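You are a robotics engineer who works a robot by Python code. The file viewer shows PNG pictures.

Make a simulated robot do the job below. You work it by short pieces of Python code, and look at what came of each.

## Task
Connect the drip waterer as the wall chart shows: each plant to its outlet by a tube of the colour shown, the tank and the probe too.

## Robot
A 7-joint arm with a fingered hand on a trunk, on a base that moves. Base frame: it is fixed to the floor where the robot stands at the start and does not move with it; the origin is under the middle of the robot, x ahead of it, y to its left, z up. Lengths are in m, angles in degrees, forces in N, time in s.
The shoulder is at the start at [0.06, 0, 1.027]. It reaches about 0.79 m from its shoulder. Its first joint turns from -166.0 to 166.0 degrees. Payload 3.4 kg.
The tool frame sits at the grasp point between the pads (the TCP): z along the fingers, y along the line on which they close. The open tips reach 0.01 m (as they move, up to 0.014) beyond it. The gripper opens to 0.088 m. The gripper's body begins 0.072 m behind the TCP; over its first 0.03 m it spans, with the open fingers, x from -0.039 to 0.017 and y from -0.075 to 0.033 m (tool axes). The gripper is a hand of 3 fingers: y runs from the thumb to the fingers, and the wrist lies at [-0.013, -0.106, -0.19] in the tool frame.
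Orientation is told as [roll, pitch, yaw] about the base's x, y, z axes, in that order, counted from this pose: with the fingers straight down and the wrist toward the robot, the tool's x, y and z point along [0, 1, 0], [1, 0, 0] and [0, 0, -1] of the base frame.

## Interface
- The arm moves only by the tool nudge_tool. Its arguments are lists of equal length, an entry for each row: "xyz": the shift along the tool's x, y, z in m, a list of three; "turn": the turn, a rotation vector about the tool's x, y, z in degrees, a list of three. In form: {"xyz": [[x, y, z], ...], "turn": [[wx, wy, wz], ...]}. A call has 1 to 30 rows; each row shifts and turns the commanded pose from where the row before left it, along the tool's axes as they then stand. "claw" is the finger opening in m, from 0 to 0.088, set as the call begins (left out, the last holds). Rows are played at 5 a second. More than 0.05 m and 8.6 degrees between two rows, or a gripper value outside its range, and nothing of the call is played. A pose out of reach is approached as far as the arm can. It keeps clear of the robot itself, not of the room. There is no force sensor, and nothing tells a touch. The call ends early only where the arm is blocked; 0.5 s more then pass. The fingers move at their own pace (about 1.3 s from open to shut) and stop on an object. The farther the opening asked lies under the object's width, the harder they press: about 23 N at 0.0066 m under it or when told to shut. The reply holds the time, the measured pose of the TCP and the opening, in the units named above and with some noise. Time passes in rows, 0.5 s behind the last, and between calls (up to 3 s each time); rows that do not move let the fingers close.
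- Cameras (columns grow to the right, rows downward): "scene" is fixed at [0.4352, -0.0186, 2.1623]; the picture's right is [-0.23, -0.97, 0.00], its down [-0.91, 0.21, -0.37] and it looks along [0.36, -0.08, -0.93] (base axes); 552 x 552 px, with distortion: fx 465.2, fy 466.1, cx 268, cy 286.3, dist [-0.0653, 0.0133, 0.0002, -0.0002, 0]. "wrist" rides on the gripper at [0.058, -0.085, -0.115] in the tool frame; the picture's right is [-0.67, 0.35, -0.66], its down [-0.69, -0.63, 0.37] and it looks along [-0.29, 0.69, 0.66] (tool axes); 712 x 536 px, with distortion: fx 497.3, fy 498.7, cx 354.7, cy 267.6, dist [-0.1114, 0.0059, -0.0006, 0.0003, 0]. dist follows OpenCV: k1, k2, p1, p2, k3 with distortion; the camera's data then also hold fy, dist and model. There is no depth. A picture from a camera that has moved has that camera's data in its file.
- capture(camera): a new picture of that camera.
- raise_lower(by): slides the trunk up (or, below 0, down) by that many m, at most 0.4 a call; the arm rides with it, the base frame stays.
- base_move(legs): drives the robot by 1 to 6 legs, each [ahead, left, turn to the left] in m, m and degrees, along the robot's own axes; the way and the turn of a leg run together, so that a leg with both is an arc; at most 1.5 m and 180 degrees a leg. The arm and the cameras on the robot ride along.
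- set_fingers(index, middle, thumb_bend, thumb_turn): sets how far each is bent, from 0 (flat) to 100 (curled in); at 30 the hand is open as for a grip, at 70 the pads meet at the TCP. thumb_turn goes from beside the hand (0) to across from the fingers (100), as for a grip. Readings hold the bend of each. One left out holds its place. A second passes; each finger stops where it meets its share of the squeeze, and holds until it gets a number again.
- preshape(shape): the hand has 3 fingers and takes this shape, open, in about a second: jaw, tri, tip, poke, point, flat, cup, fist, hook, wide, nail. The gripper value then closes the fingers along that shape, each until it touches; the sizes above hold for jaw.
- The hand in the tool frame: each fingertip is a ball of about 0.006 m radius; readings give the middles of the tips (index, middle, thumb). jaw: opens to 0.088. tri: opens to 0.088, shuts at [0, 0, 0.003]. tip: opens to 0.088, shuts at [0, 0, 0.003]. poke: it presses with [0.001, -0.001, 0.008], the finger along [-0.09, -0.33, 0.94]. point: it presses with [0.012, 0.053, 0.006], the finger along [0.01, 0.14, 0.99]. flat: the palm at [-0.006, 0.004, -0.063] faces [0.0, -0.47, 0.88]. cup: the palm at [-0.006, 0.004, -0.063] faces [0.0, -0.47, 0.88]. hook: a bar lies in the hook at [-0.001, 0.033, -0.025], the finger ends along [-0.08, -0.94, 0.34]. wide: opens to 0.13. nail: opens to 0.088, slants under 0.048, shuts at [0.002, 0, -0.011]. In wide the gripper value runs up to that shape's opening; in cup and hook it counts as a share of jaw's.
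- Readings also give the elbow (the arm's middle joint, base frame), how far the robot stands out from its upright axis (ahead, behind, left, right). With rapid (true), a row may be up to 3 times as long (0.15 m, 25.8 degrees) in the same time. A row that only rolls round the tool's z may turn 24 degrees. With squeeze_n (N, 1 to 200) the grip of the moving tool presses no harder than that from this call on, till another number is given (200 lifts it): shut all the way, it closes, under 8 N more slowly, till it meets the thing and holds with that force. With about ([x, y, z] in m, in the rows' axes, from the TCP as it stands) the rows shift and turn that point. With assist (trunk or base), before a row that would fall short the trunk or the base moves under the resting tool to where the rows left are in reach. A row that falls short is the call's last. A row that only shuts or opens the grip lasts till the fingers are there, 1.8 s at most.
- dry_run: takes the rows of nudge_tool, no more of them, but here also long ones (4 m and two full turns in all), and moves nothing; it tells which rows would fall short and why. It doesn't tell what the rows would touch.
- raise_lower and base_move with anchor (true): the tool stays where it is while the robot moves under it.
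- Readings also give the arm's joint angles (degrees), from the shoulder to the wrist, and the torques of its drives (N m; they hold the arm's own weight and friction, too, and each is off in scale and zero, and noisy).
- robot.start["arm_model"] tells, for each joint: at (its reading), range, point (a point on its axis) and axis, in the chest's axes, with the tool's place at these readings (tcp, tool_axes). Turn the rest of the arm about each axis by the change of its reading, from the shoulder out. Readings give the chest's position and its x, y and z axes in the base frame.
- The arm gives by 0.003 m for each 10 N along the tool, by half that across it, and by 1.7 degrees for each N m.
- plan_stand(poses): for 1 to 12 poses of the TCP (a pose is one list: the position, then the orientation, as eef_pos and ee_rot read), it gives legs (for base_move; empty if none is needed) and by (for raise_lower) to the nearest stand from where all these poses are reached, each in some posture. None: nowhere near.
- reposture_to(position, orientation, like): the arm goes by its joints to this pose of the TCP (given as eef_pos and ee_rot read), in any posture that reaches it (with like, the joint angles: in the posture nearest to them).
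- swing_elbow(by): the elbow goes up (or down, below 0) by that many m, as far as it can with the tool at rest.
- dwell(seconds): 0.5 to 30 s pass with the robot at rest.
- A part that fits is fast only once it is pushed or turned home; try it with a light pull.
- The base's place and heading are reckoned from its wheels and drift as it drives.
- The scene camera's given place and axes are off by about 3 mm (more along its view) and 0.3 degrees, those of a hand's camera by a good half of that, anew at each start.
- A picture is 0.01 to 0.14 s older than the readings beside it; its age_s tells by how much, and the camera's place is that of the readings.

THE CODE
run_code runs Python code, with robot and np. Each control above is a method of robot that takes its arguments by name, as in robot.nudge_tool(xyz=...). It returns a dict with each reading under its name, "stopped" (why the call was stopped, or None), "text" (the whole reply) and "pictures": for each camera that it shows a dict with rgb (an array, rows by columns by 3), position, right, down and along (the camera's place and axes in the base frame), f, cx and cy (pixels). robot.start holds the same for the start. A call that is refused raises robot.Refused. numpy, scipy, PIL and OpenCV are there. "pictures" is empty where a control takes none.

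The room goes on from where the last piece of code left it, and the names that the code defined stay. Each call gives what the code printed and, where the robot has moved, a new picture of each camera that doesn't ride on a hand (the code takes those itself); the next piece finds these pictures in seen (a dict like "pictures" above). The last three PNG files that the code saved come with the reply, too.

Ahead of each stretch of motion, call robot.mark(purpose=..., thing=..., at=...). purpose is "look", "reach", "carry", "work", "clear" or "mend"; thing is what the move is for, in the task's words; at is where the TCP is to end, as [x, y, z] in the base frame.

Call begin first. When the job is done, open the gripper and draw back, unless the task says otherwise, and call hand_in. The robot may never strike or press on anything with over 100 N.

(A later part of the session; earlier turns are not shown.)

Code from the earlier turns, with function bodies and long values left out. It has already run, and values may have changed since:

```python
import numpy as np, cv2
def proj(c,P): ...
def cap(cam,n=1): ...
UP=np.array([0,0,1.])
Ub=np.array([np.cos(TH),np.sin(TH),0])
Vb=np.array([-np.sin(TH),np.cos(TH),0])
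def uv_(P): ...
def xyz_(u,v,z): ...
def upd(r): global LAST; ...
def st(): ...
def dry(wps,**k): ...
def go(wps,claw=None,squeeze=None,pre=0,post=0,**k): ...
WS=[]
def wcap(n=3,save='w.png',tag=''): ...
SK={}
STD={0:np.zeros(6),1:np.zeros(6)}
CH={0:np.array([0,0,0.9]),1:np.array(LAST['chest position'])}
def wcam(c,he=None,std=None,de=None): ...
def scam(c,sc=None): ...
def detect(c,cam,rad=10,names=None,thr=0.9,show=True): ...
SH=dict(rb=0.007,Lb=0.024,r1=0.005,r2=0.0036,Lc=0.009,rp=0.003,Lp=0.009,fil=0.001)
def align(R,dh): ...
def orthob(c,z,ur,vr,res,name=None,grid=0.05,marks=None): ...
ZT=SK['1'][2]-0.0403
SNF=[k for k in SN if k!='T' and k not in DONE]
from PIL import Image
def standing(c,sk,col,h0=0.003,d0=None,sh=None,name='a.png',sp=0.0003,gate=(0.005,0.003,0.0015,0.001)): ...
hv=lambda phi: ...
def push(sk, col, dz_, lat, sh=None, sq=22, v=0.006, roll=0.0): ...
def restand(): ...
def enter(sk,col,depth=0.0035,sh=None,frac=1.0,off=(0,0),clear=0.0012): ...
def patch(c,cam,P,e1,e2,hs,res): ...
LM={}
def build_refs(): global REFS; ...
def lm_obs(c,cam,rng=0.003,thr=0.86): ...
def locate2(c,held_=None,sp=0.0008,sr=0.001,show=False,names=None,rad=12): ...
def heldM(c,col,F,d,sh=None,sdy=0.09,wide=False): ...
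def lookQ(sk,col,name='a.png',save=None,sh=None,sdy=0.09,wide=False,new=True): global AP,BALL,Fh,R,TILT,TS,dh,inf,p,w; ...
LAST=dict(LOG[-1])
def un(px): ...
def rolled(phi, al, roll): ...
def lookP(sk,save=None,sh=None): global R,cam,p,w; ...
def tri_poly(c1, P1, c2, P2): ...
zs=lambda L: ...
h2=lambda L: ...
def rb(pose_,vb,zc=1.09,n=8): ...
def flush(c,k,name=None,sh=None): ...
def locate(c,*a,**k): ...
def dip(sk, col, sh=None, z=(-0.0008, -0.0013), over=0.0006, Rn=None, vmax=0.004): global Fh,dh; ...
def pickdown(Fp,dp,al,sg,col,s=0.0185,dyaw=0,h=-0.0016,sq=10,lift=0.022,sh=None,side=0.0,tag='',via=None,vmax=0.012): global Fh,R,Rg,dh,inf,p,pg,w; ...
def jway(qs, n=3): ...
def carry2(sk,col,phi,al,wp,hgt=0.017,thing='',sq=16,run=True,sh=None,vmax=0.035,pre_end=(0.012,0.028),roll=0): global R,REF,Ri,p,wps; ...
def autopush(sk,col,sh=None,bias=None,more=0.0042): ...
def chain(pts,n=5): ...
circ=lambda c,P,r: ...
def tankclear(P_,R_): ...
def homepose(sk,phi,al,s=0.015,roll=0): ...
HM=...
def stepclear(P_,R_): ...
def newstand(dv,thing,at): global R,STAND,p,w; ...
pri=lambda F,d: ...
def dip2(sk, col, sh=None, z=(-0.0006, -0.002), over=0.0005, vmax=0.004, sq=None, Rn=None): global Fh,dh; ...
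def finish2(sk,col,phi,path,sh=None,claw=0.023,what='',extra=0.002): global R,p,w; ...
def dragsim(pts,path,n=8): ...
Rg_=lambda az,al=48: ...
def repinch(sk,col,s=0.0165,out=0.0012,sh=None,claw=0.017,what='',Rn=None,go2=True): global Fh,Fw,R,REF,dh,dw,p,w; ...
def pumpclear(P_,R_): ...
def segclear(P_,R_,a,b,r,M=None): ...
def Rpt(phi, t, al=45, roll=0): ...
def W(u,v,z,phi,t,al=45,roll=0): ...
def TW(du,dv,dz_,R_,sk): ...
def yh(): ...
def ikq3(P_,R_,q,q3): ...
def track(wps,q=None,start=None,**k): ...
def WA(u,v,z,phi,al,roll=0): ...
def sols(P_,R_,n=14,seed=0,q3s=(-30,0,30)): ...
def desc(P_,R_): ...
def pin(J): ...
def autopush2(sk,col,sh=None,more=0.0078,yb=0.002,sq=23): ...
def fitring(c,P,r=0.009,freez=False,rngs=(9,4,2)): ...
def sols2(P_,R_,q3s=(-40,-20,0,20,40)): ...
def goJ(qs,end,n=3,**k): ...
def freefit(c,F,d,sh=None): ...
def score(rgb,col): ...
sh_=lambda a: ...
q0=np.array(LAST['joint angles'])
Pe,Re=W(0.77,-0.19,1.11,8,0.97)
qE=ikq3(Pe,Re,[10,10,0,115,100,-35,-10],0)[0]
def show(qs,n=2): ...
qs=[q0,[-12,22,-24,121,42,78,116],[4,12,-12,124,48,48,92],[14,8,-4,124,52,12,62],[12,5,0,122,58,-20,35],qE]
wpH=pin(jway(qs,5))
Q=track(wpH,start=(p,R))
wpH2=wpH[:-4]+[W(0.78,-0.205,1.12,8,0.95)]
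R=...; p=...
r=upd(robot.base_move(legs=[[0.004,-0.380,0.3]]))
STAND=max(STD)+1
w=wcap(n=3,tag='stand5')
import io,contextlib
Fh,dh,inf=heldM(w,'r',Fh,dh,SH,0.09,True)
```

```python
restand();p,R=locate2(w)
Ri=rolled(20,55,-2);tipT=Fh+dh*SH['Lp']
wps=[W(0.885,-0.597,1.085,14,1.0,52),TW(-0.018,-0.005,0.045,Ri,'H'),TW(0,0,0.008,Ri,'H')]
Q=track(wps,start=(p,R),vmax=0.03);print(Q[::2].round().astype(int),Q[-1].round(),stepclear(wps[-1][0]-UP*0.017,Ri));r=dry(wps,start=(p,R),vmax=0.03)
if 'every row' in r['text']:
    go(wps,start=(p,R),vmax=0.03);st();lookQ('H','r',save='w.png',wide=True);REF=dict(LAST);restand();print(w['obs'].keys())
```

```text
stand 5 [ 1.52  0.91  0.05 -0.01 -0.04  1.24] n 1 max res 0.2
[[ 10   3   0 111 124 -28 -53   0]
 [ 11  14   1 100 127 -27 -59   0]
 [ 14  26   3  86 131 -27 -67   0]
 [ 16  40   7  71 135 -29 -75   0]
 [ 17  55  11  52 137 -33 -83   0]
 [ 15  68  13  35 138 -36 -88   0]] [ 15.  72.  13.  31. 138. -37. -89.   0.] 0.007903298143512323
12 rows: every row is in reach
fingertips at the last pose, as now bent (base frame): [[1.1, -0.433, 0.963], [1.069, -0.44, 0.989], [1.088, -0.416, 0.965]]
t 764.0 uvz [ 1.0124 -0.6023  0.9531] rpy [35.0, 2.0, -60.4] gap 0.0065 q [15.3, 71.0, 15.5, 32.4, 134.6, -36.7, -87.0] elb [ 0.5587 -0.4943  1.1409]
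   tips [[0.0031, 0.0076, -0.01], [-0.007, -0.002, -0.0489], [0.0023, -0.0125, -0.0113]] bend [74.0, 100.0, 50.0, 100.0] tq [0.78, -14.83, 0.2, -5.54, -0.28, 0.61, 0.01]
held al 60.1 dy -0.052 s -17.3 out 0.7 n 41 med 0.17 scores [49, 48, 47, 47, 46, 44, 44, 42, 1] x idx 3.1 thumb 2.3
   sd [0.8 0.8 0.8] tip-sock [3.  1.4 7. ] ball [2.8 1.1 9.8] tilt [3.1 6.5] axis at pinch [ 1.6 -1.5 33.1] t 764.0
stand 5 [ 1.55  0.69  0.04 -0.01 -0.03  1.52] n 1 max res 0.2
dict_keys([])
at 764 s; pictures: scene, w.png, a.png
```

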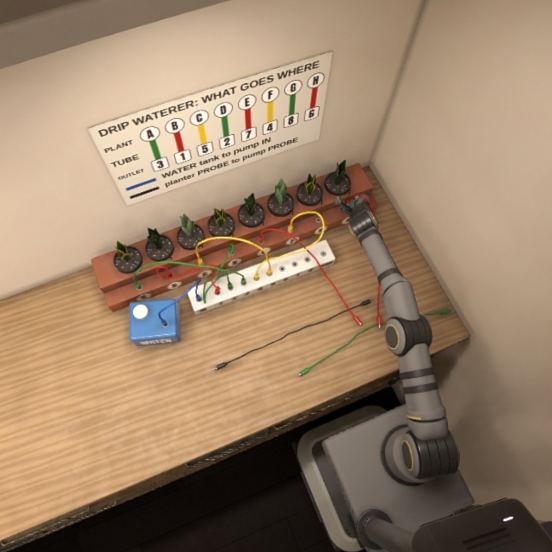

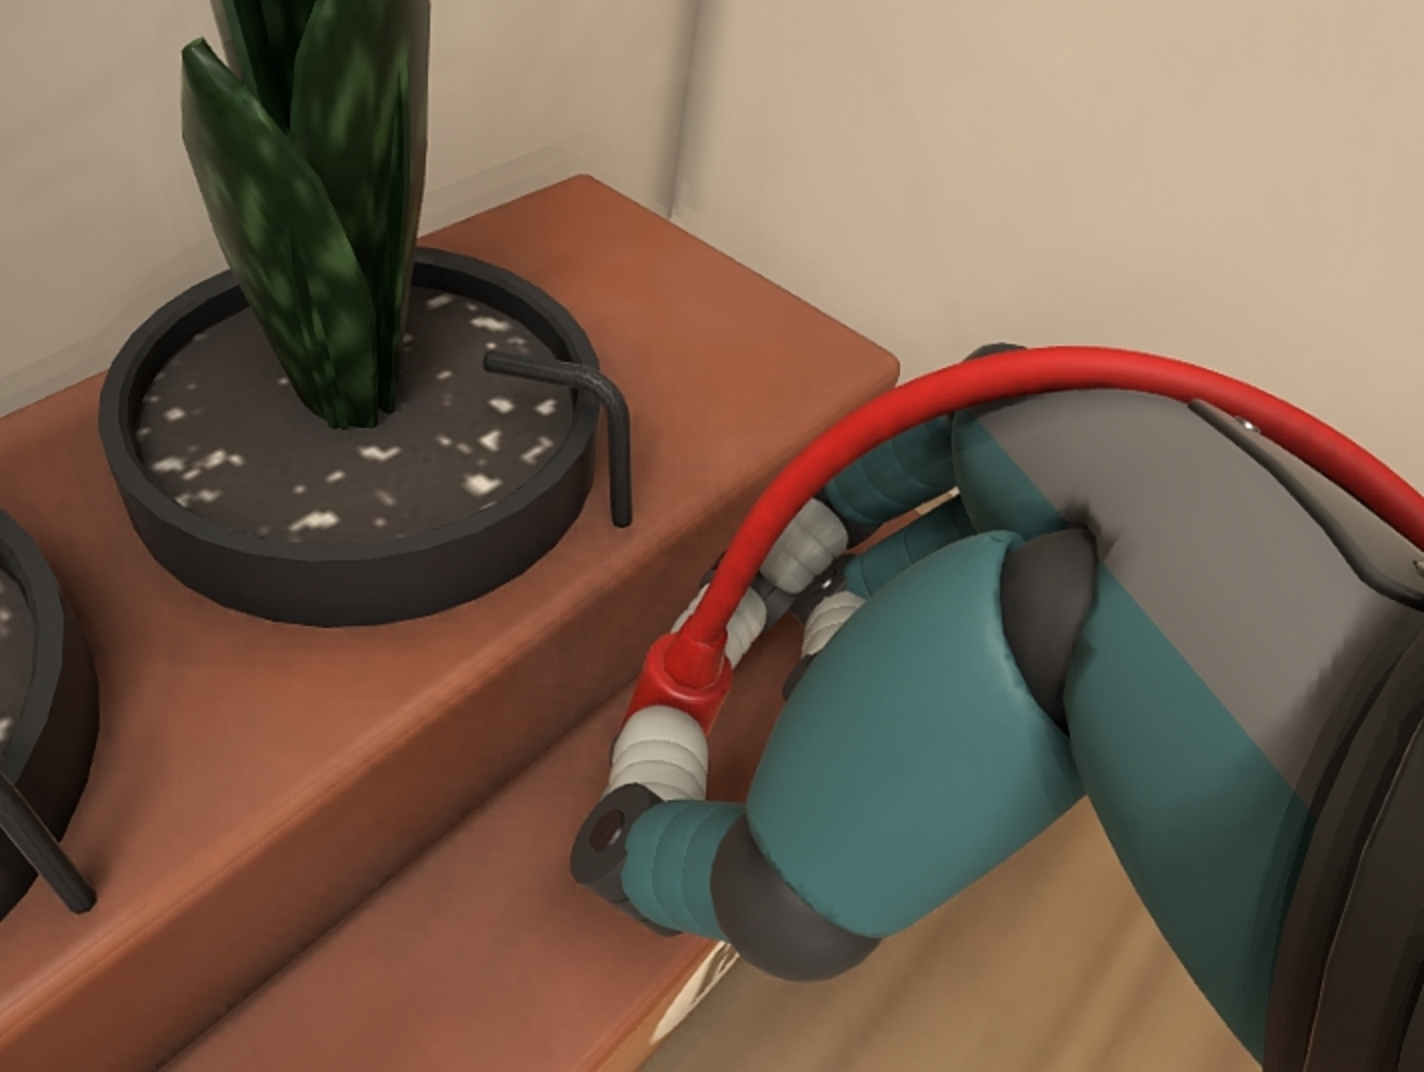

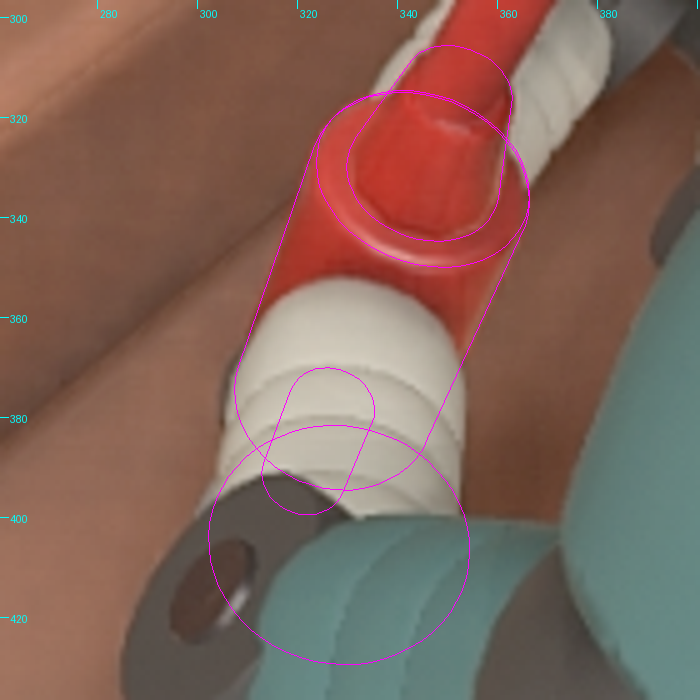

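```python
print({k:[round(r_[0],1) for r_ in v] for k,v in REFS.items()})
print({k:uv_(LM[k][0]-SK[k[0]]).round(4).tolist() for k in LM if k[0] in 'CGH'})
cam=wcam(w,de=w['de'])
for rng in (0.003,0.006):
    o=lm_obs(w,cam,rng,0.7);print({k:(np.round(v[0]-proj(cam,LM[k][0]),1).tolist()) for k,v in o.items()})
```

```text
{'Bl': [np.float64(1.5), np.float64(1.0), np.float64(0.7)], 'Bs0': [np.float64(0.9)], 'Bs1': [np.float64(0.8)], 'Bs2': [np.float64(0.8)], 'Bs3': [np.float64(0.8)], 'Cl': [np.float64(2.7), np.float64(2.4), np.float64(2.2), np.float64(2.1), np.float64(2.0)], 'Cs0': [np.float64(0.7)], 'Cs1': [np.float64(0.7)], 'Cs2': [np.float64(0.7)], 'Cs3': [np.float64(0.7)], 'Dl': [np.float64(1.7), np.float64(1.7), np.float64(1.6), np.float64(1.6), np.float64(1.6)], 'Ds0': [np.float64(1.7), np.float64(0.8), np.float64(0.7), np.float64(0.6), np.float64(0.6)], 'Ds1': [np.float64(1.6), np.float64(0.8), np.float64(0.6), np.float64(0.6), np.float64(0.6)], 'Ds2': [np.float64(1.6), np.float64(0.8), np.float64(0.6), np.float64(0.6), np.float64(0.6)], 'Ds3': [np.float64(1.5), np.float64(0.7), np.float64(0.5), np.float64(0.5), np.float64(0.5)], 'El': [np.float64(1.5), np.float64(1.5), np.float64(1.3), np.float64(1.3), np.float64(1.1)], 'Es0': [np.float64(1.3), np.float64(0.6)], 'Es1': [np.float64(1.2), np.float64(0.5)], 'Es2': [np.float64(1.2), np.float64(0.6)], 'Es3': [np.float64(1.1)], 'Fl': [np.float64(1.5), np.float64(1.3), np.float64(1.2), np.float64(0.8), np.float64(0.8)], 'Fs0': [np.float64(0.9)], 'Fs1': [np.float64(0.8)], 'Fs2': [np.float64(0.9)], 'Fs3': [np.float64(0.8)], 'Gl': [np.float64(1.1), np.float64(0.6), np.float64(0.5)], 'Gs0': [np.float64(0.6)], 'Gs1': [np.float64(0.6)], 'Gs2': [np.float64(0.6)], 'Gs3': [np.float64(0.6)], 'Hl': [np.float64(0.9), np.float64(0.5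)]}
{'Cl': [-0.0225, -0.0, -0.025], 'Cs0': [0.066, 0.012, 0.0439], 'Cs1': [0.066, -0.008, 0.0439], 'Cs2': [0.08, 0.018, 0.0439], 'Cs3': [0.08, -0.018, 0.0439], 'Gl': [-0.0225, -0.0, -0.025], 'Gs0': [0.066, 0.012, 0.0439], 'Gs1': [0.066, -0.008, 0.0439], 'Gs2': [0.08, 0.018, 0.0439], 'Gs3': [0.08, -0.018, 0.0439], 'Hl': [-0.0225, -0.0, -0.025], 'Hs0': [0.066, 0.012, 0.0439], 'Hs1': [0.066, -0.008, 0.0439], 'Hs2': [0.08, 0.018, 0.0439], 'Hs3': [0.08, -0.018, 0.0439]}
{}
{}
at 764 s; pictures: none, as the robot has not moved
```

```python
import inspect
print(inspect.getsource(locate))
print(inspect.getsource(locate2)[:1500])
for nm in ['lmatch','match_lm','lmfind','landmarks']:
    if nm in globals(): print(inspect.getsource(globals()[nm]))
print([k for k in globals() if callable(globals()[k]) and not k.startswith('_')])
Image.fromarray(w['rgb']).resize((1424,1072),Image.BICUBIC).save('w.png')
```

```text
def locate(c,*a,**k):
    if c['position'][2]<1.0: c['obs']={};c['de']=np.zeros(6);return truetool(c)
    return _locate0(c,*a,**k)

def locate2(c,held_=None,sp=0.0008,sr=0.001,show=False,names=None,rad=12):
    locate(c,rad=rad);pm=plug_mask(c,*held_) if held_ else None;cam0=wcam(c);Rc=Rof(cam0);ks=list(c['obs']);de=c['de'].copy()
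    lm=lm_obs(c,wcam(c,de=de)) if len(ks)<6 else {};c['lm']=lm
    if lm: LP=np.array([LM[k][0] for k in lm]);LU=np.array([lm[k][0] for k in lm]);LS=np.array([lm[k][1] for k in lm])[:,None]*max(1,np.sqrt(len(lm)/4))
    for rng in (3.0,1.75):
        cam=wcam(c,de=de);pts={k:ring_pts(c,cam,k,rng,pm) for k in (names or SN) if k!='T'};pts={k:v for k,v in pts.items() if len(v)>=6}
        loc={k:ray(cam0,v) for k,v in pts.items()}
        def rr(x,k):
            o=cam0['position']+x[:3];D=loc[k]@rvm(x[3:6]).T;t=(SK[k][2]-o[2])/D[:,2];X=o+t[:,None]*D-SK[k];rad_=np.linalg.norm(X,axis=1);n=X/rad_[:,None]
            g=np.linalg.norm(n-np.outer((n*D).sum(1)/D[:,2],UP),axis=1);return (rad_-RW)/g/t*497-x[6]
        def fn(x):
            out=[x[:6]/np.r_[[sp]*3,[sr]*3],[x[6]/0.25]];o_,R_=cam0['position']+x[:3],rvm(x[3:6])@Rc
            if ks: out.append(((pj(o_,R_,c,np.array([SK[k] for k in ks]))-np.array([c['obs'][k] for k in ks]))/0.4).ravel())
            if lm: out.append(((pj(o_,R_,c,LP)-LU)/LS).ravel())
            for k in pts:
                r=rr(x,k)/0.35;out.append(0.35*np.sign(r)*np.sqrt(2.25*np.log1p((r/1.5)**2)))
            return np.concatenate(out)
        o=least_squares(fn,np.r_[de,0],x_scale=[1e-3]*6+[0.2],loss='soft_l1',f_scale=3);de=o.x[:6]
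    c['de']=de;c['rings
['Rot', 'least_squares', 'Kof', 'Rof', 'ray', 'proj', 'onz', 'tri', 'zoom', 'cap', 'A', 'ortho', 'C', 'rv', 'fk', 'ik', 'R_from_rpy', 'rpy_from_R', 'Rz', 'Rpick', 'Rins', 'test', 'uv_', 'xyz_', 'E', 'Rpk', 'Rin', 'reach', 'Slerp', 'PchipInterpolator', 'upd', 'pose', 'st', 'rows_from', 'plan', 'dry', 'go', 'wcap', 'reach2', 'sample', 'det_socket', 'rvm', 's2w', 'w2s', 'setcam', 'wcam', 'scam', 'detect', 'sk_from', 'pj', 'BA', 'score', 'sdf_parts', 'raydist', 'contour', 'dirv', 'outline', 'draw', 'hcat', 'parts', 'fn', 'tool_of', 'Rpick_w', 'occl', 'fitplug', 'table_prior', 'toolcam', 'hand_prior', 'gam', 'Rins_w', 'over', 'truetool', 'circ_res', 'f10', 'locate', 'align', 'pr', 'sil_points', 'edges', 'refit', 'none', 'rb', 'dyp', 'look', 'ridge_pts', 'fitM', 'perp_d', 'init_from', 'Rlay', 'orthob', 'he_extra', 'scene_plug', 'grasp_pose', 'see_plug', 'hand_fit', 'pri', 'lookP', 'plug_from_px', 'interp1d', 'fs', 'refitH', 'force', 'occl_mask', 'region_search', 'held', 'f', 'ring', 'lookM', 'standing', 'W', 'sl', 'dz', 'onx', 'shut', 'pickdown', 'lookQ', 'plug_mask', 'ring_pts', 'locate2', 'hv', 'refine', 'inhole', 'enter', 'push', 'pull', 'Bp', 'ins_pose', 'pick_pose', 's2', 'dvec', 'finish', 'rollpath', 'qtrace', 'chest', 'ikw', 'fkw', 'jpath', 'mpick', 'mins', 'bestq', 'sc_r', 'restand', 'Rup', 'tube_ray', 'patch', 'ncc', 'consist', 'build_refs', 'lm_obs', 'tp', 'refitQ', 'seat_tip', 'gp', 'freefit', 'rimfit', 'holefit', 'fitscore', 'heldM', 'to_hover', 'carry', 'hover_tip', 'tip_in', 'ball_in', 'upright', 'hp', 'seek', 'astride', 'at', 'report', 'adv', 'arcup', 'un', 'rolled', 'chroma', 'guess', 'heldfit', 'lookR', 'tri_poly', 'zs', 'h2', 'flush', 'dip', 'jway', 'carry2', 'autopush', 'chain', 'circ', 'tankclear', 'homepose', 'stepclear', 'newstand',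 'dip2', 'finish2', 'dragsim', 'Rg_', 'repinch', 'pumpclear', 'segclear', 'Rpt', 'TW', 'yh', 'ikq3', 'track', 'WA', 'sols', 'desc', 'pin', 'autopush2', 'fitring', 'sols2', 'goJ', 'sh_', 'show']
at 764 s; pictures: w.png
```

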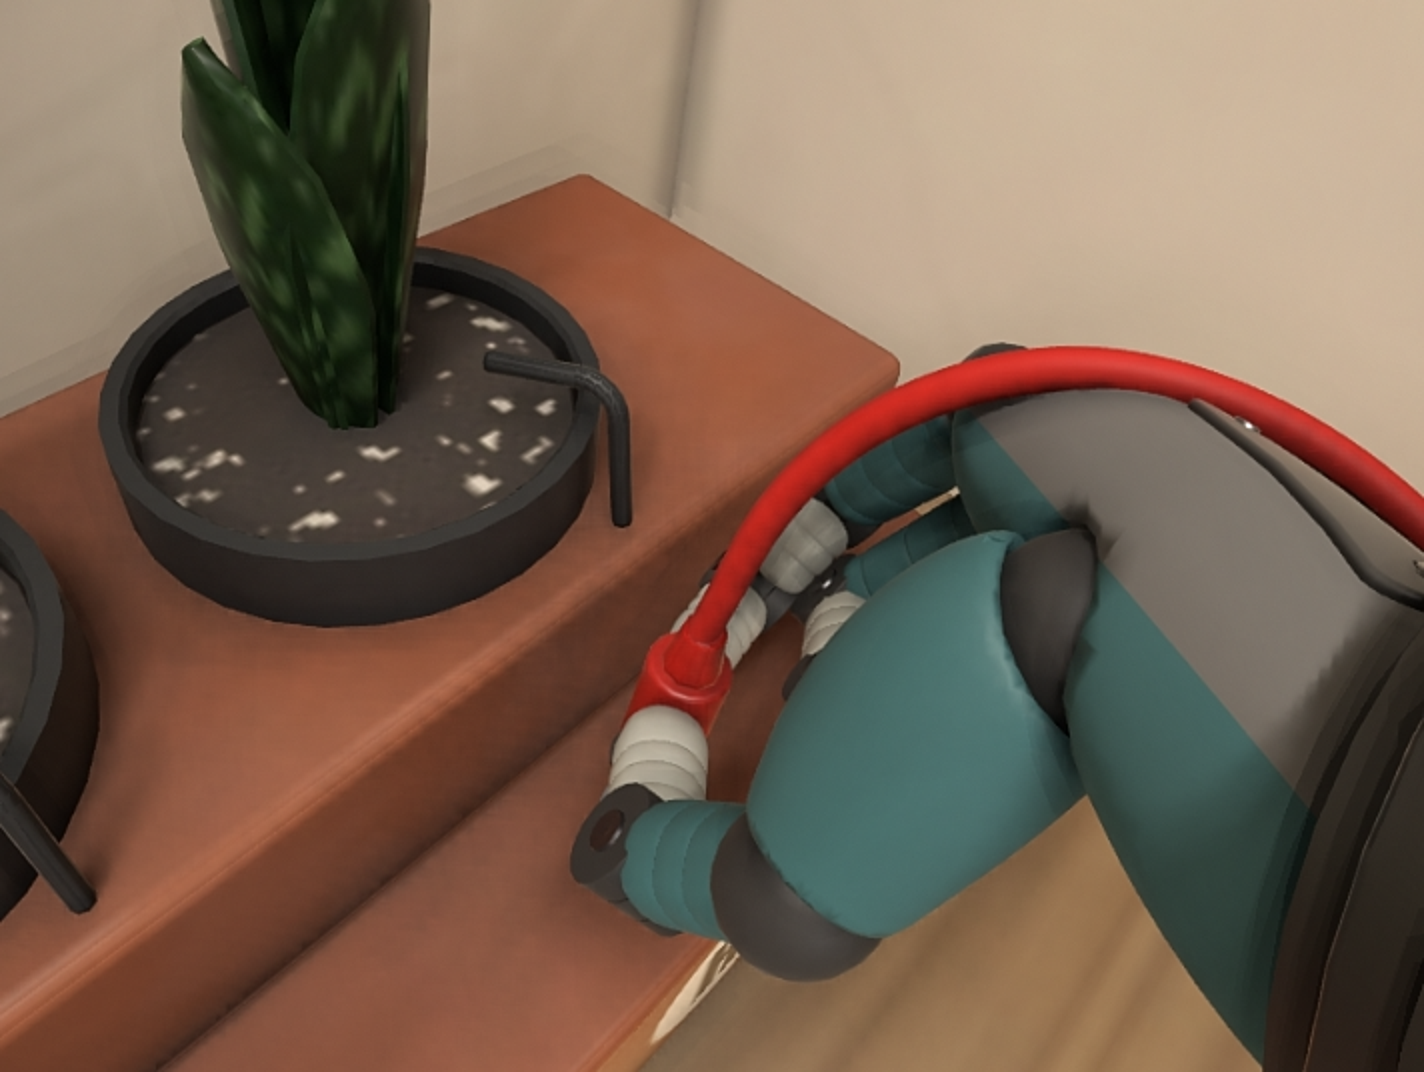

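```python
for k in LM:
    if k[0] in 'CGH': print(k,np.round(uv_(LM[k][0]-SK[k[0]])*1e3,1),LM[k][3:] )
print({k:len(v) for k,v in REFS.items()})
print({k:(np.round(uv_(SK[k]),4)) for k in SK})
```

```text
Cl [-22.5  -0.  -25. ] (0.014, 0.0005)
Cs0 [66.  12.  43.9] (0.009, 0.0004)
Cs1 [66.  -8.  43.9] (0.009, 0.0004)
Cs2 [80.  18.  43.9] (0.009, 0.0004)
Cs3 [ 80.  -18.   43.9] (0.009, 0.0004)
Gl [-22.5  -0.  -25. ] (0.014, 0.0005)
Gs0 [66.  12.  43.9] (0.009, 0.0004)
Gs1 [66.  -8.  43.9] (0.009, 0.0004)
Gs2 [80.  18.  43.9] (0.009, 0.0004)
Gs3 [ 80.  -18.   43.9] (0.009, 0.0004)
Hl [-22.5  -0.  -25. ] (0.014, 0.0005)
Hs0 [66.  12.  43.9] (0.009, 0.0004)
Hs1 [66.  -8.  43.9] (0.009, 0.0004)
Hs2 [80.  18.  43.9] (0.009, 0.0004)
Hs3 [ 80.  -18.   43.9] (0.009, 0.0004)
{'Bl': 3, 'Bs0': 1, 'Bs1': 1, 'Bs2': 1, 'Bs3': 1, 'Cl': 5, 'Cs0': 1, 'Cs1': 1, 'Cs2': 1, 'Cs3': 1, 'Dl': 5, 'Ds0': 5, 'Ds1': 5, 'Ds2': 5, 'Ds3': 5, 'El': 5, 'Es0': 2, 'Es1': 2, 'Es2': 2, 'Es3': 1, 'Fl': 5, 'Fs0': 1, 'Fs1': 1, 'Fs2': 1, 'Fs3': 1, 'Gl': 3, 'Gs0': 1, 'Gs1': 1, 'Gs2': 1, 'Gs3': 1, 'Hl': 2}
{'A': array([1.0063, 0.0587, 0.9301]), 'B': array([ 1.0068, -0.0352,  0.9301]), 'C': array([ 1.0072, -0.1291,  0.9301]), 'D': array([ 1.0076, -0.223 ,  0.9301]), 'E': array([ 1.008 , -0.317 ,  0.9301]), 'F': array([ 1.0084, -0.4109,  0.9301]), 'G': array([ 1.0089, -0.5048,  0.9301]), 'H': array([ 1.0093, -0.5987,  0.9301]), 'PR': array([ 1.0096, -0.6679,  0.9301]), '1': array([ 0.9097, -0.1424,  0.9201]), '2': array([ 0.9092, -0.1823,  0.9201]), '3': array([ 0.9086, -0.2223,  0.9201]), '4': array([ 0.908 , -0.2623,  0.9201]), '5': array([ 0.9075, -0.3023,  0.9201]), '6': array([ 0.9069, -0.3422,  0.9201]), '7': array([ 0.9064, -0.3822,  0.9201]), '8': array([ 0.9058, -0.4222,  0.9201]), 'IN': array([ 0.9105, -0.0875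,  0.9201]), 'pr': array([ 0.9051, -0.4741,  0.9201]), 'T': array([0.8636, 0.0216, 0.955 ])}
at 764 s; pictures: none, as the robot has not moved
```

```python
def soil(c,k,res=0.0002):
    cam=wcam(c,de=c['de']);P=SK[k]+Ub*0.078+UP*0.0439
    a=np.arange(-0.036,0.036,res);X=(P-a[None,:,None]*Vb-a[:,None,None]*Ub).reshape(-1,3)
    U=proj(cam,X).astype(np.float32).reshape(len(a),len(a),2)
    return cv2.remap(c['rgb'],U[...,0],U[...,1],cv2.INTER_CUBIC)
ims=[soil(WS[276],'C'),soil(WS[219],'E'),soil(w,'H')]
for i,c in enumerate(WS):
    if c.get('tag','').startswith('F Q') or c.get('tag','').startswith('D Q'): print(i,c['tag'],'de' in c)
for i in [276,219,247]:
    print(i,WS[i].get('sd'),WS[i].get('lm',{}).keys(),WS[i].get('rings',{}).keys())
ims.append(soil(WS[247],'A'))
Image.fromarray(np.hstack(ims)).save('a.png')
```

```text
70 D Q True
71 D Q True
82 D Q True
83 D Q True
84 D Q True
85 D Q True
89 F Q True
90 F Q True
91 F Q True
92 F Q True
93 F Q True
94 F Q True
95 F Q True
98 F Q True
99 F Q True
100 F Q True
276 [0.0003 0.0003 0.0004] dict_keys(['Cs0', 'Cs1', 'Cs2', 'Es0', 'Es1', 'Es2', 'Fs0', 'Fs2']) dict_keys(['C'])
219 [0.0003 0.0003 0.0003] dict_keys(['Es0', 'Es1', 'Es2', 'Es3', 'Fs0', 'Fs1', 'Fs2']) dict_keys(['F'])
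247 [0.0005 0.0005 0.0004] dict_keys(['Bs0', 'Bs1', 'Cs0', 'Cs1', 'Cs2', 'Ds0']) dict_keys([])
at 764 s; pictures: a.png
```

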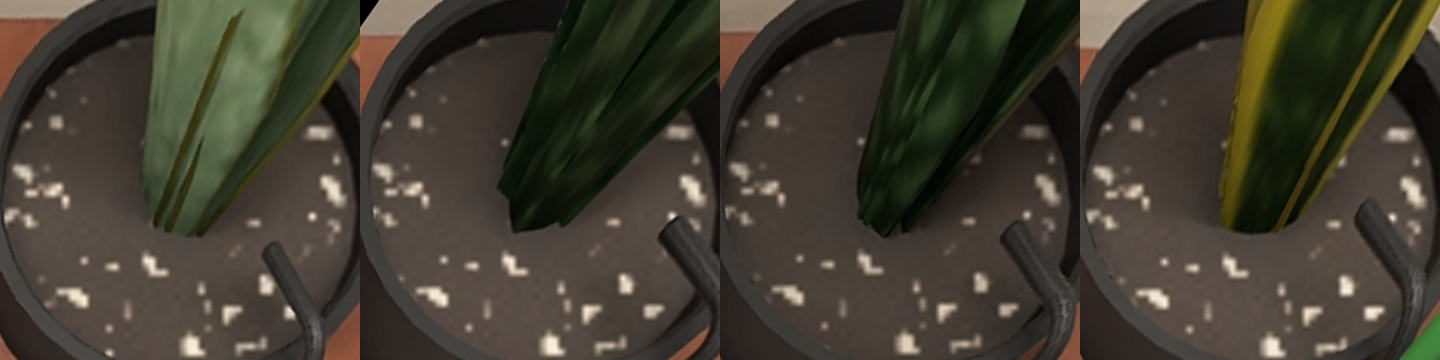

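```python
for tgt in 'GH':
    for j in range(4):
        k=tgt+'s%d'%j;L=[]
        for src,i in (('C',276),('E',219),('E',220),('C',278)):
            c=WS[i];cam=wcam(c,de=c['de']);P,e1,e2,hs,res=LM[src+'s%d'%j];q=patch(c,cam,P,e1,e2,hs,res)
            if q is not None and q[1]>0.5 and q[0].std()>8: L.append((q[1],q[0],cam['position']))
        if tgt=='H' or True: REFS[k]=L+(REFS.get(k,[]) if tgt=='G' else [])
        print(k,len(L))
locate2(w,(Fh,dh,SH),show=True)
lookQ('H','r',new=False)
```

```text
Gs0 4
Gs1 4
Gs2 4
Gs3 4
Hs0 4
Hs1 4
Hs2 4
Hs3 4
de [-0.08 -0.72  0.1  -0.15 -0.   -0.13] sd [0.55 0.29 0.5 ] [] {} {'Hs0': [-0.2, 0.0], 'Hs1': [0.5, 0.3], 'Hs2': [-0.2, -0.2], 'Hs3': [-0.3, 0.1]}
held al 60.2 dy -0.052 s -17.3 out 0.7 n 43 med 0.15 scores [49, 47, 47, 47, 46, 37] x idx 3.1 thumb 2.3
   sd [0.6 0.3 0.5] tip-sock [2.9 0.7 7.1] ball [2.7 0.4 9.9] tilt [3.2 6.5] axis at pinch [ 1.4 -2.3 33.2] t 764.0
at 764 s; pictures: a.png
```

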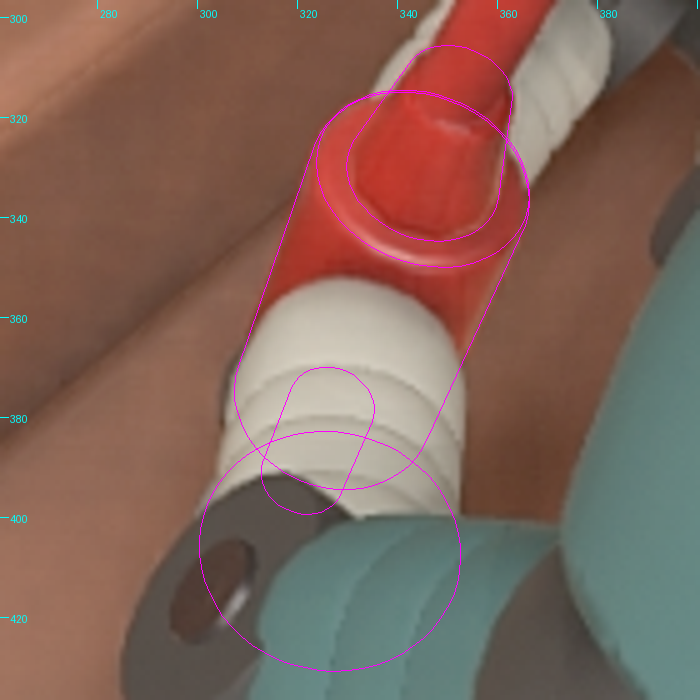

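```python
Ri=align(R,dh);pi=SK['H']-Ri@(Fh+dh*SH['Lp'])
r=dry([(pi+UP*0.002,Ri),(pi-UP*0.004,Ri),(pi-UP*0.02,Ri)],start=(p,R));print(r['text'][:300])
if 'every row' in r['text']:
    robot.mark(purpose='work',thing='red tube into socket H',at=list(map(float,pi-UP*0.012)))
    enter('H','r',depth=0.004,clear=0.002);st()
```

```text
3 rows: every row is in reach
fingertips at the last pose, as now bent (base frame): [[1.098, -0.431, 0.937], [1.068, -0.435, 0.965], [1.087, -0.415, 0.936]]
every row is in reach
fingertips at the last pose, as now bent (base frame): [[1.098, -0.431, 0.937], [1.068, -0.435, 0.965], [1.087, -0.415, 0.936]]
force [-1.2 -0.6 -2.4]
held al 63.1 dy -0.105 s -17.0 out 0.9 n 55 med 0.14 scores [56, 54, 54, 54, 53, 50] x idx 3.1 thumb 1.6
   sd [0.3 0.3 0.3] tip-sock [-0.8  1.  -2.4] ball [-0.8  0.8  0.4] tilt [1.5 3.7] axis at pinch [-1.4 -0.7 23.5] t 765.7
   in hole: gap 5.7 lean [-1.9 -3.4] fix [0.8 1.5] {'n': 51, 'med': 0.16, 'dl': np.float64(-0.0)}
t 765.7 uvz [ 1.0084 -0.6024  0.9428] rpy [29.9, -3.2, -60.5] gap 0.0071 q [12.0, 73.6, 12.1, 28.9, 130.8, -40.3, -86.5] elb [ 0.5634 -0.4867  1.1287]
   tips [[0.0031, 0.0076, -0.01], [-0.007, -0.002, -0.0489], [0.0016, -0.0128, -0.0111]] bend [74.0, 100.0, 50.0, 100.0] tq [1.54, -13.25, -0.21, -3.99, -0.2, 0.12, -0.08]
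at 766 s; pictures: scene, a.png
```

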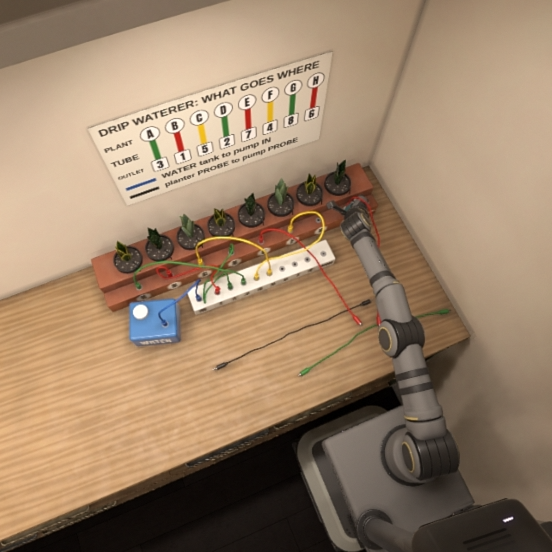

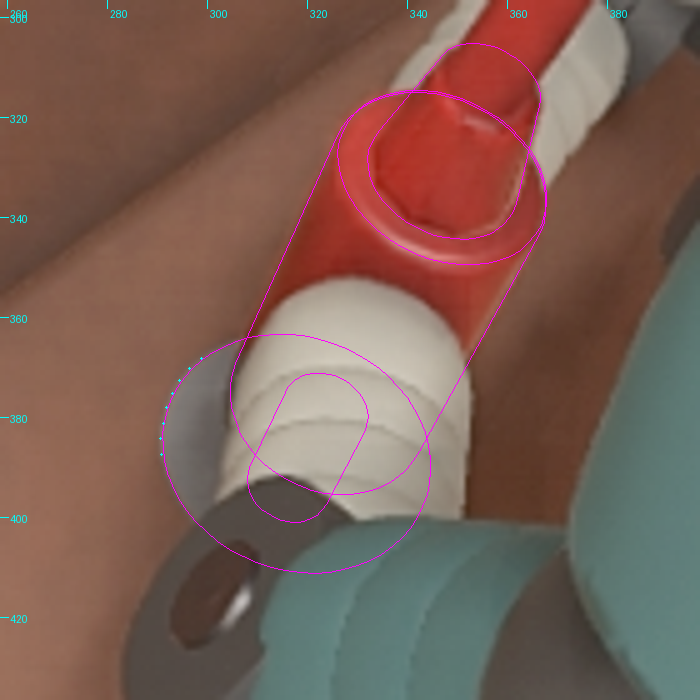

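```python
autopush2('H','r')
```

```text
force [ -1.4   1.  -10.1]
held al 62.3 dy -0.078 s -16.4 out 1.3 n 60 med 0.19 scores [59, 59, 58, 57, 55, 23] x idx 3.1 thumb 1.6
   sd [0.3 0.3 0.3] tip-sock [-0.4  1.2 -9.8] ball [-0.5  1.1 -7. ] tilt [1.8 1.8] axis at pinch [-1.2  0.4 15.7] t 766.9
   in hole: gap -1.4 lean [-2.2 -1. ] fix [0.7 0.3] {'n': 58, 'med': 0.2, 'dl': np.float64(-0.07)}
t 766.9 uvz [ 1.0096 -0.6007  0.9364] rpy [29.9, -3.4, -60.6] gap 0.007 q [11.8, 74.3, 11.6, 29.3, 129.9, -39.3, -85.1] elb [ 0.5637 -0.4864  1.1227]
   tips [[0.0031, 0.0076, -0.01], [-0.007, -0.002, -0.0489], [0.0016, -0.0128, -0.0111]] bend [74.0, 100.0, 50.0, 100.0] tq [0.49, -8.03, 0.28, 0.08, 0.39, -0.56, -0.22]
at 767 s; pictures: scene, a.png
```

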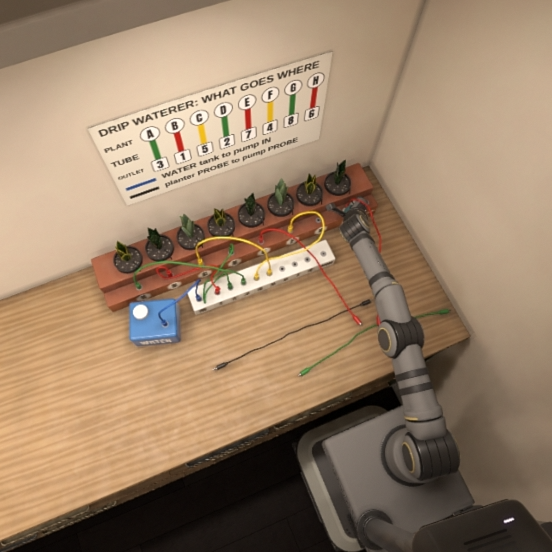

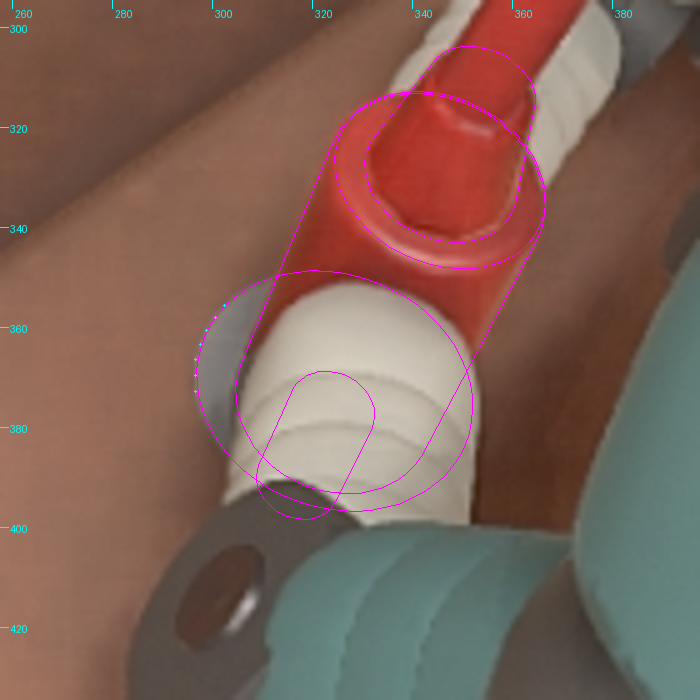

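```python
push('H','r',0.002,np.zeros(3),sq=24);st()
S=scam(cap('scene',4));orthob(S,0.90,(0.5,1.1),(-0.8,-0.2),0.0006,'o.png')
```

```text
force [  0.2   0.5 -12.4]
held al 62.3 dy -0.074 s -16.3 out 1.3 n 59 med 0.24 scores [57, 56, 56, 55, 54, 51] x idx 3.1 thumb 1.6
   sd [0.3 0.3 0.3] tip-sock [-0.4  1.1 -9.7] ball [-0.5  1.  -6.9] tilt [1.9 1.6] axis at pinch [-1.2  0.4 15.6] t 767.5
   in hole: gap -1.4 lean [-2.2 -1.1] fix [0.7 0.3] {'n': 57, 'med': 0.23, 'dl': np.float64(-0.04)}
t 767.5 uvz [ 1.0096 -0.6007  0.9363] rpy [29.9, -3.4, -60.6] gap 0.007 q [11.8, 74.4, 11.6, 29.2, 129.9, -39.3, -85.1] elb [ 0.5637 -0.4864  1.1227]
   tips [[0.0031, 0.0076, -0.01], [-0.007, -0.002, -0.0489], [0.0016, -0.0128, -0.0111]] bend [74.0, 100.0, 50.0, 100.0] tq [0.16, -6.09, 0.27, 0.34, 0.42, -0.63, -0.21]
at 768 s; pictures: scene, a.png, o.png
```

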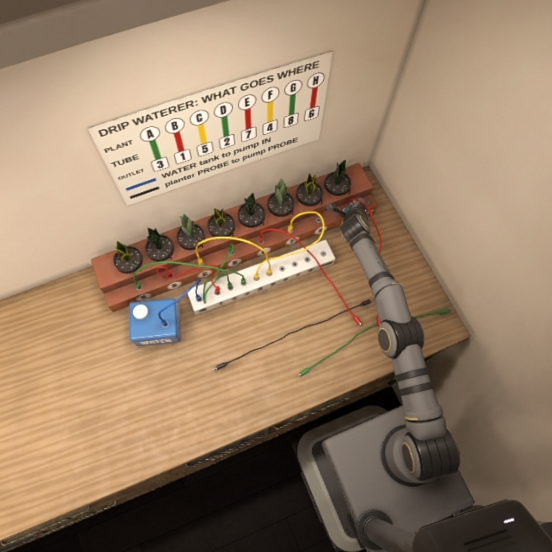

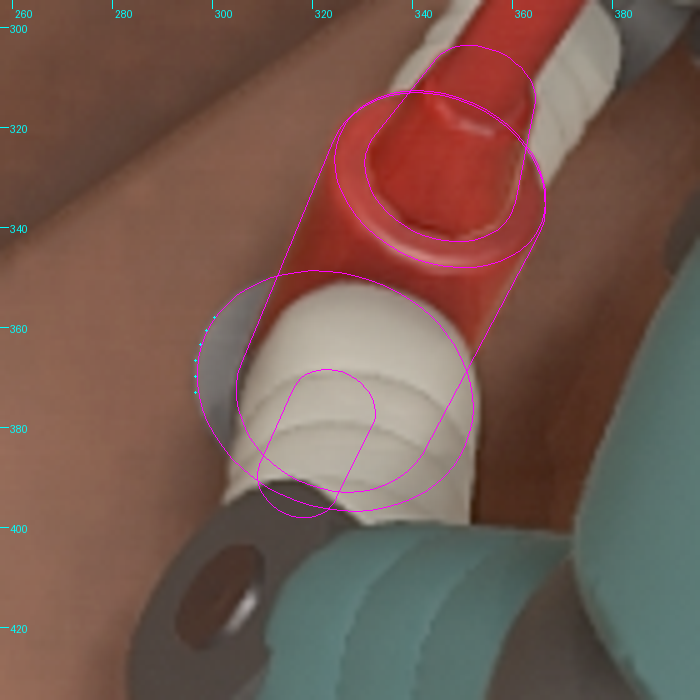

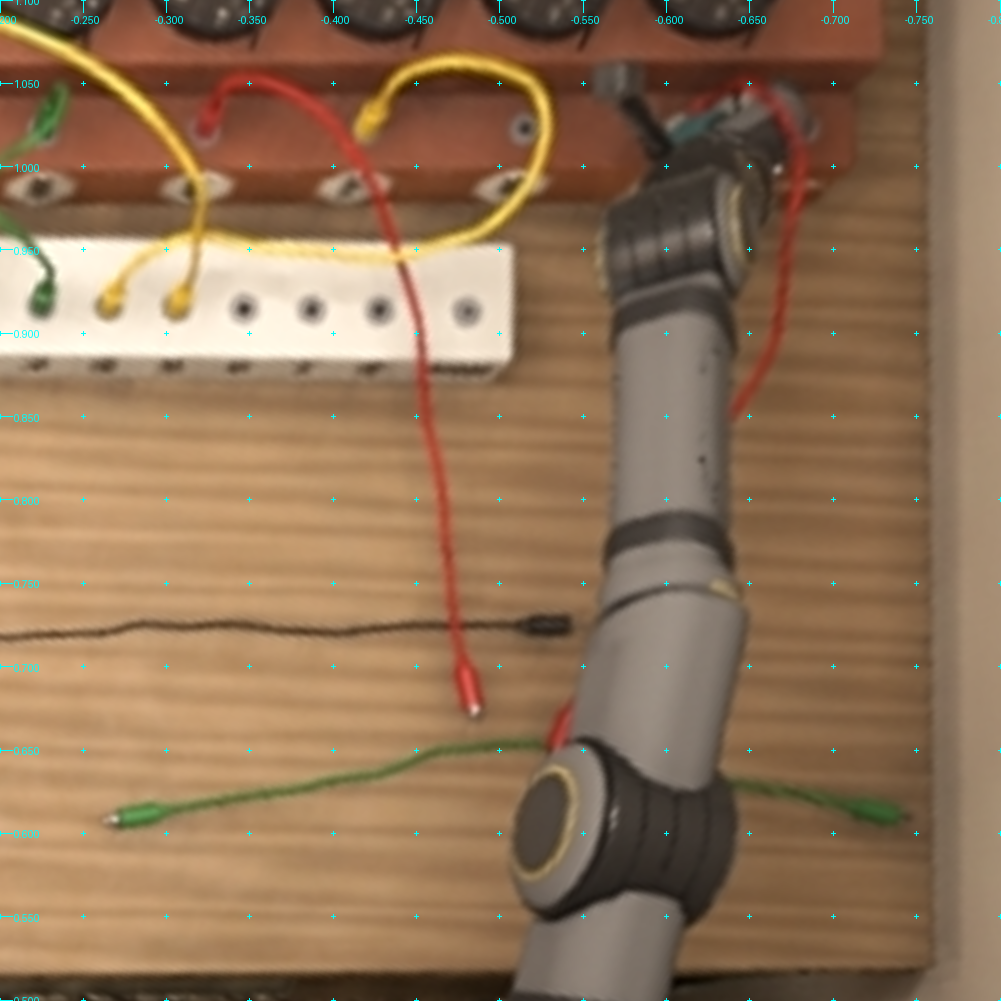

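```python
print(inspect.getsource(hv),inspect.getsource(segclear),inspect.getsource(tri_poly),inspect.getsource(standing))
h=hv(20);print(uv_(h))
camT=np.array([0.058,-0.085,-0.115]);wrT=np.array([-0.013,-0.106,-0.19])
for a in [(0,0,0),(0.02,0.004,0),(0.05,0.022,0.018),(0.10,0.05,0.06)]:
    P=p-h*a[0]+UP*a[1]+np.cross(UP,h)*a[2];print(np.round(uv_(P),3),'cam',np.round(uv_(P+R@camT),3),'wrist',np.round(uv_(P+R@wrT),3))
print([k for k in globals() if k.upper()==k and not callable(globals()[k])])
```

```text
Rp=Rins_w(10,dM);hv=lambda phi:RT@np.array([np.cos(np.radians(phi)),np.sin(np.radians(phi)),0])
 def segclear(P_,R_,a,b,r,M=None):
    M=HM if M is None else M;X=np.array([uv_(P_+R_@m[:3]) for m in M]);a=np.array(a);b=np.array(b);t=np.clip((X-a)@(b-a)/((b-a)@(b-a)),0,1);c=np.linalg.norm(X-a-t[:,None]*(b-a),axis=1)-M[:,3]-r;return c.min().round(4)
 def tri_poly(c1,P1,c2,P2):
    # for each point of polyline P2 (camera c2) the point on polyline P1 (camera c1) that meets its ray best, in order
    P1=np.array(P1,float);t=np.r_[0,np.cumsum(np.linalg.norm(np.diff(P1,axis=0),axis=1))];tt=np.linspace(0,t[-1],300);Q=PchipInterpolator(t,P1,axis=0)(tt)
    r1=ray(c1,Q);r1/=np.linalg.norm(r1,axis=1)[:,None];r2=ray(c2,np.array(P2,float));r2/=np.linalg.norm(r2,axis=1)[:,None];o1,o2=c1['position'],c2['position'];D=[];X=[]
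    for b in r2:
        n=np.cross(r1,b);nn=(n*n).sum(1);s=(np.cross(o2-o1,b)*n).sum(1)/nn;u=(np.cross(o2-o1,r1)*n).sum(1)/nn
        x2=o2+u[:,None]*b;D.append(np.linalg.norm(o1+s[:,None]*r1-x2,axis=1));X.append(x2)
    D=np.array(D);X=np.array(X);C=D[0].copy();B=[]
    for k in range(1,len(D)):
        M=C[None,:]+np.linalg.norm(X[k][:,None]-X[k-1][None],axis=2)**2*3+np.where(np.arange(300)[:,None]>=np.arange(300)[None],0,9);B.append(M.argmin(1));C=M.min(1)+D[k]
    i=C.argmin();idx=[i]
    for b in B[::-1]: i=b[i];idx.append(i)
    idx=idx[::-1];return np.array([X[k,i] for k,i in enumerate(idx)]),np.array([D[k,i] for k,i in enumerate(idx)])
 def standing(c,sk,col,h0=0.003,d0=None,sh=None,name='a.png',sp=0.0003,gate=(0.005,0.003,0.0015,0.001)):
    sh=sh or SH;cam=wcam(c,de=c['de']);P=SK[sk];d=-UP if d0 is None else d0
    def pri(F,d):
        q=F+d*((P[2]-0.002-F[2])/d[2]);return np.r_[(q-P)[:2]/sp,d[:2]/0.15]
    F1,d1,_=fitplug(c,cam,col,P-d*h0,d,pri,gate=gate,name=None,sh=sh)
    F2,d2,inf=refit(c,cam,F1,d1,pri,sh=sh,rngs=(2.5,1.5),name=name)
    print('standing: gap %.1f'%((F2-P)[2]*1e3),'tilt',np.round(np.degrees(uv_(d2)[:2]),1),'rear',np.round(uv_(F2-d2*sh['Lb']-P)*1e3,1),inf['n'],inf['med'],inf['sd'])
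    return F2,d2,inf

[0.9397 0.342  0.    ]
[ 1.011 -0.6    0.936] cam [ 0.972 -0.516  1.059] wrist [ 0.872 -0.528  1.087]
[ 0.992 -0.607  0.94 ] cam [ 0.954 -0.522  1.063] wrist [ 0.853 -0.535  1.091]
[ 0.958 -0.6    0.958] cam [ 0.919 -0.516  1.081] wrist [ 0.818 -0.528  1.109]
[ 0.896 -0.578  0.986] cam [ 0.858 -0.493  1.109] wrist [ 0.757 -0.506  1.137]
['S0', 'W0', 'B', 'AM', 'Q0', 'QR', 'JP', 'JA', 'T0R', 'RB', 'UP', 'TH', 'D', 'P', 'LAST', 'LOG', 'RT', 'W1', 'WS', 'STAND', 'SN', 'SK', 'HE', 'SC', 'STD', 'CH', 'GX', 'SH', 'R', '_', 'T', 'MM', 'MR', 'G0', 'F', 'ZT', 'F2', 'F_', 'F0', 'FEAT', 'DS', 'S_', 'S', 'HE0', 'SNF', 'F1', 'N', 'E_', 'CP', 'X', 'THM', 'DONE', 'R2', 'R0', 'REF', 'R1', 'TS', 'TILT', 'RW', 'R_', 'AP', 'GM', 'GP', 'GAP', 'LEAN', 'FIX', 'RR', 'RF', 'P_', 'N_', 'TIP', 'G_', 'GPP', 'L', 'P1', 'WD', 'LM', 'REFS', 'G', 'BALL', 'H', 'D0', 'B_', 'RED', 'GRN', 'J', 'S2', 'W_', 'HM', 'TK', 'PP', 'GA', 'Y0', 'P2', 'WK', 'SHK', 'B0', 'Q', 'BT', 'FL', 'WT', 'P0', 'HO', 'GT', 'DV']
at 768 s; pictures: none, as the robot has not moved
```

```python
ok=finish2('H','r',20,[(0.02,0.004,0),(0.05,0.024,0.016),(0.10,0.055,0.055)],what='red tube at H')
if ok: flush(w,'H')
Image.fromarray(w['rgb']).resize((1424,1072),Image.BICUBIC).save('w.png')
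S=scam(cap('scene',4));orthob(S,0.886,(0.5,1.1),(-0.8,-0.2),0.0006,'o.png')
```

```text
pull [-2.7  2.3 -1.2]
held al 62.6 dy -0.064 s -17.6 out 1.4 n 56 med 0.21 scores [53, 52, 52, 51, 51, 49] x idx 3.1 thumb 1.8
   sd [0.3 0.3 0.3] tip-sock [ -0.1   0.5 -10.3] ball [-0.2  0.4 -7.5] tilt [1.9 1.3] axis at pinch [-1.  -0.1 16.3] t 768.4
   in hole: gap -1.5 lean [-2.1 -1. ] fix [0.7 0.3] {'n': 51, 'med': 0.18, 'dl': np.float64(-0.07)}
t 771.7 uvz [ 0.8957 -0.5813  0.9896] rpy [29.7, -3.1, -60.5] gap 0.0232 q [6.9, 34.5, -2.2, 88.3, 120.8, -23.9, -60.9] elb [ 0.4836 -0.4612  1.2828]
   tips [[0.0021, 0.0177, -0.0105], [-0.0076, -0.0028, -0.0405], [0.0018, -0.0192, -0.0104]] bend [70.0, 93.0, 50.0, 100.0] tq [1.75, -12.22, -0.46, -4.92, -0.15, 0.08, -0.07]
standing: gap -0.0 tilt [ 5.5 -1.1] rear [-2.5  0.4 24.1] 89 0.13 [0.42 0.2  0.43 0.99 0.36]
H ring off [-0.2  0.1] r 9.0 39 | gap -0.4 tilt [0.8 0.8] 65 0.23
at 772 s; pictures: scene, a.png, w.png, o.png
```

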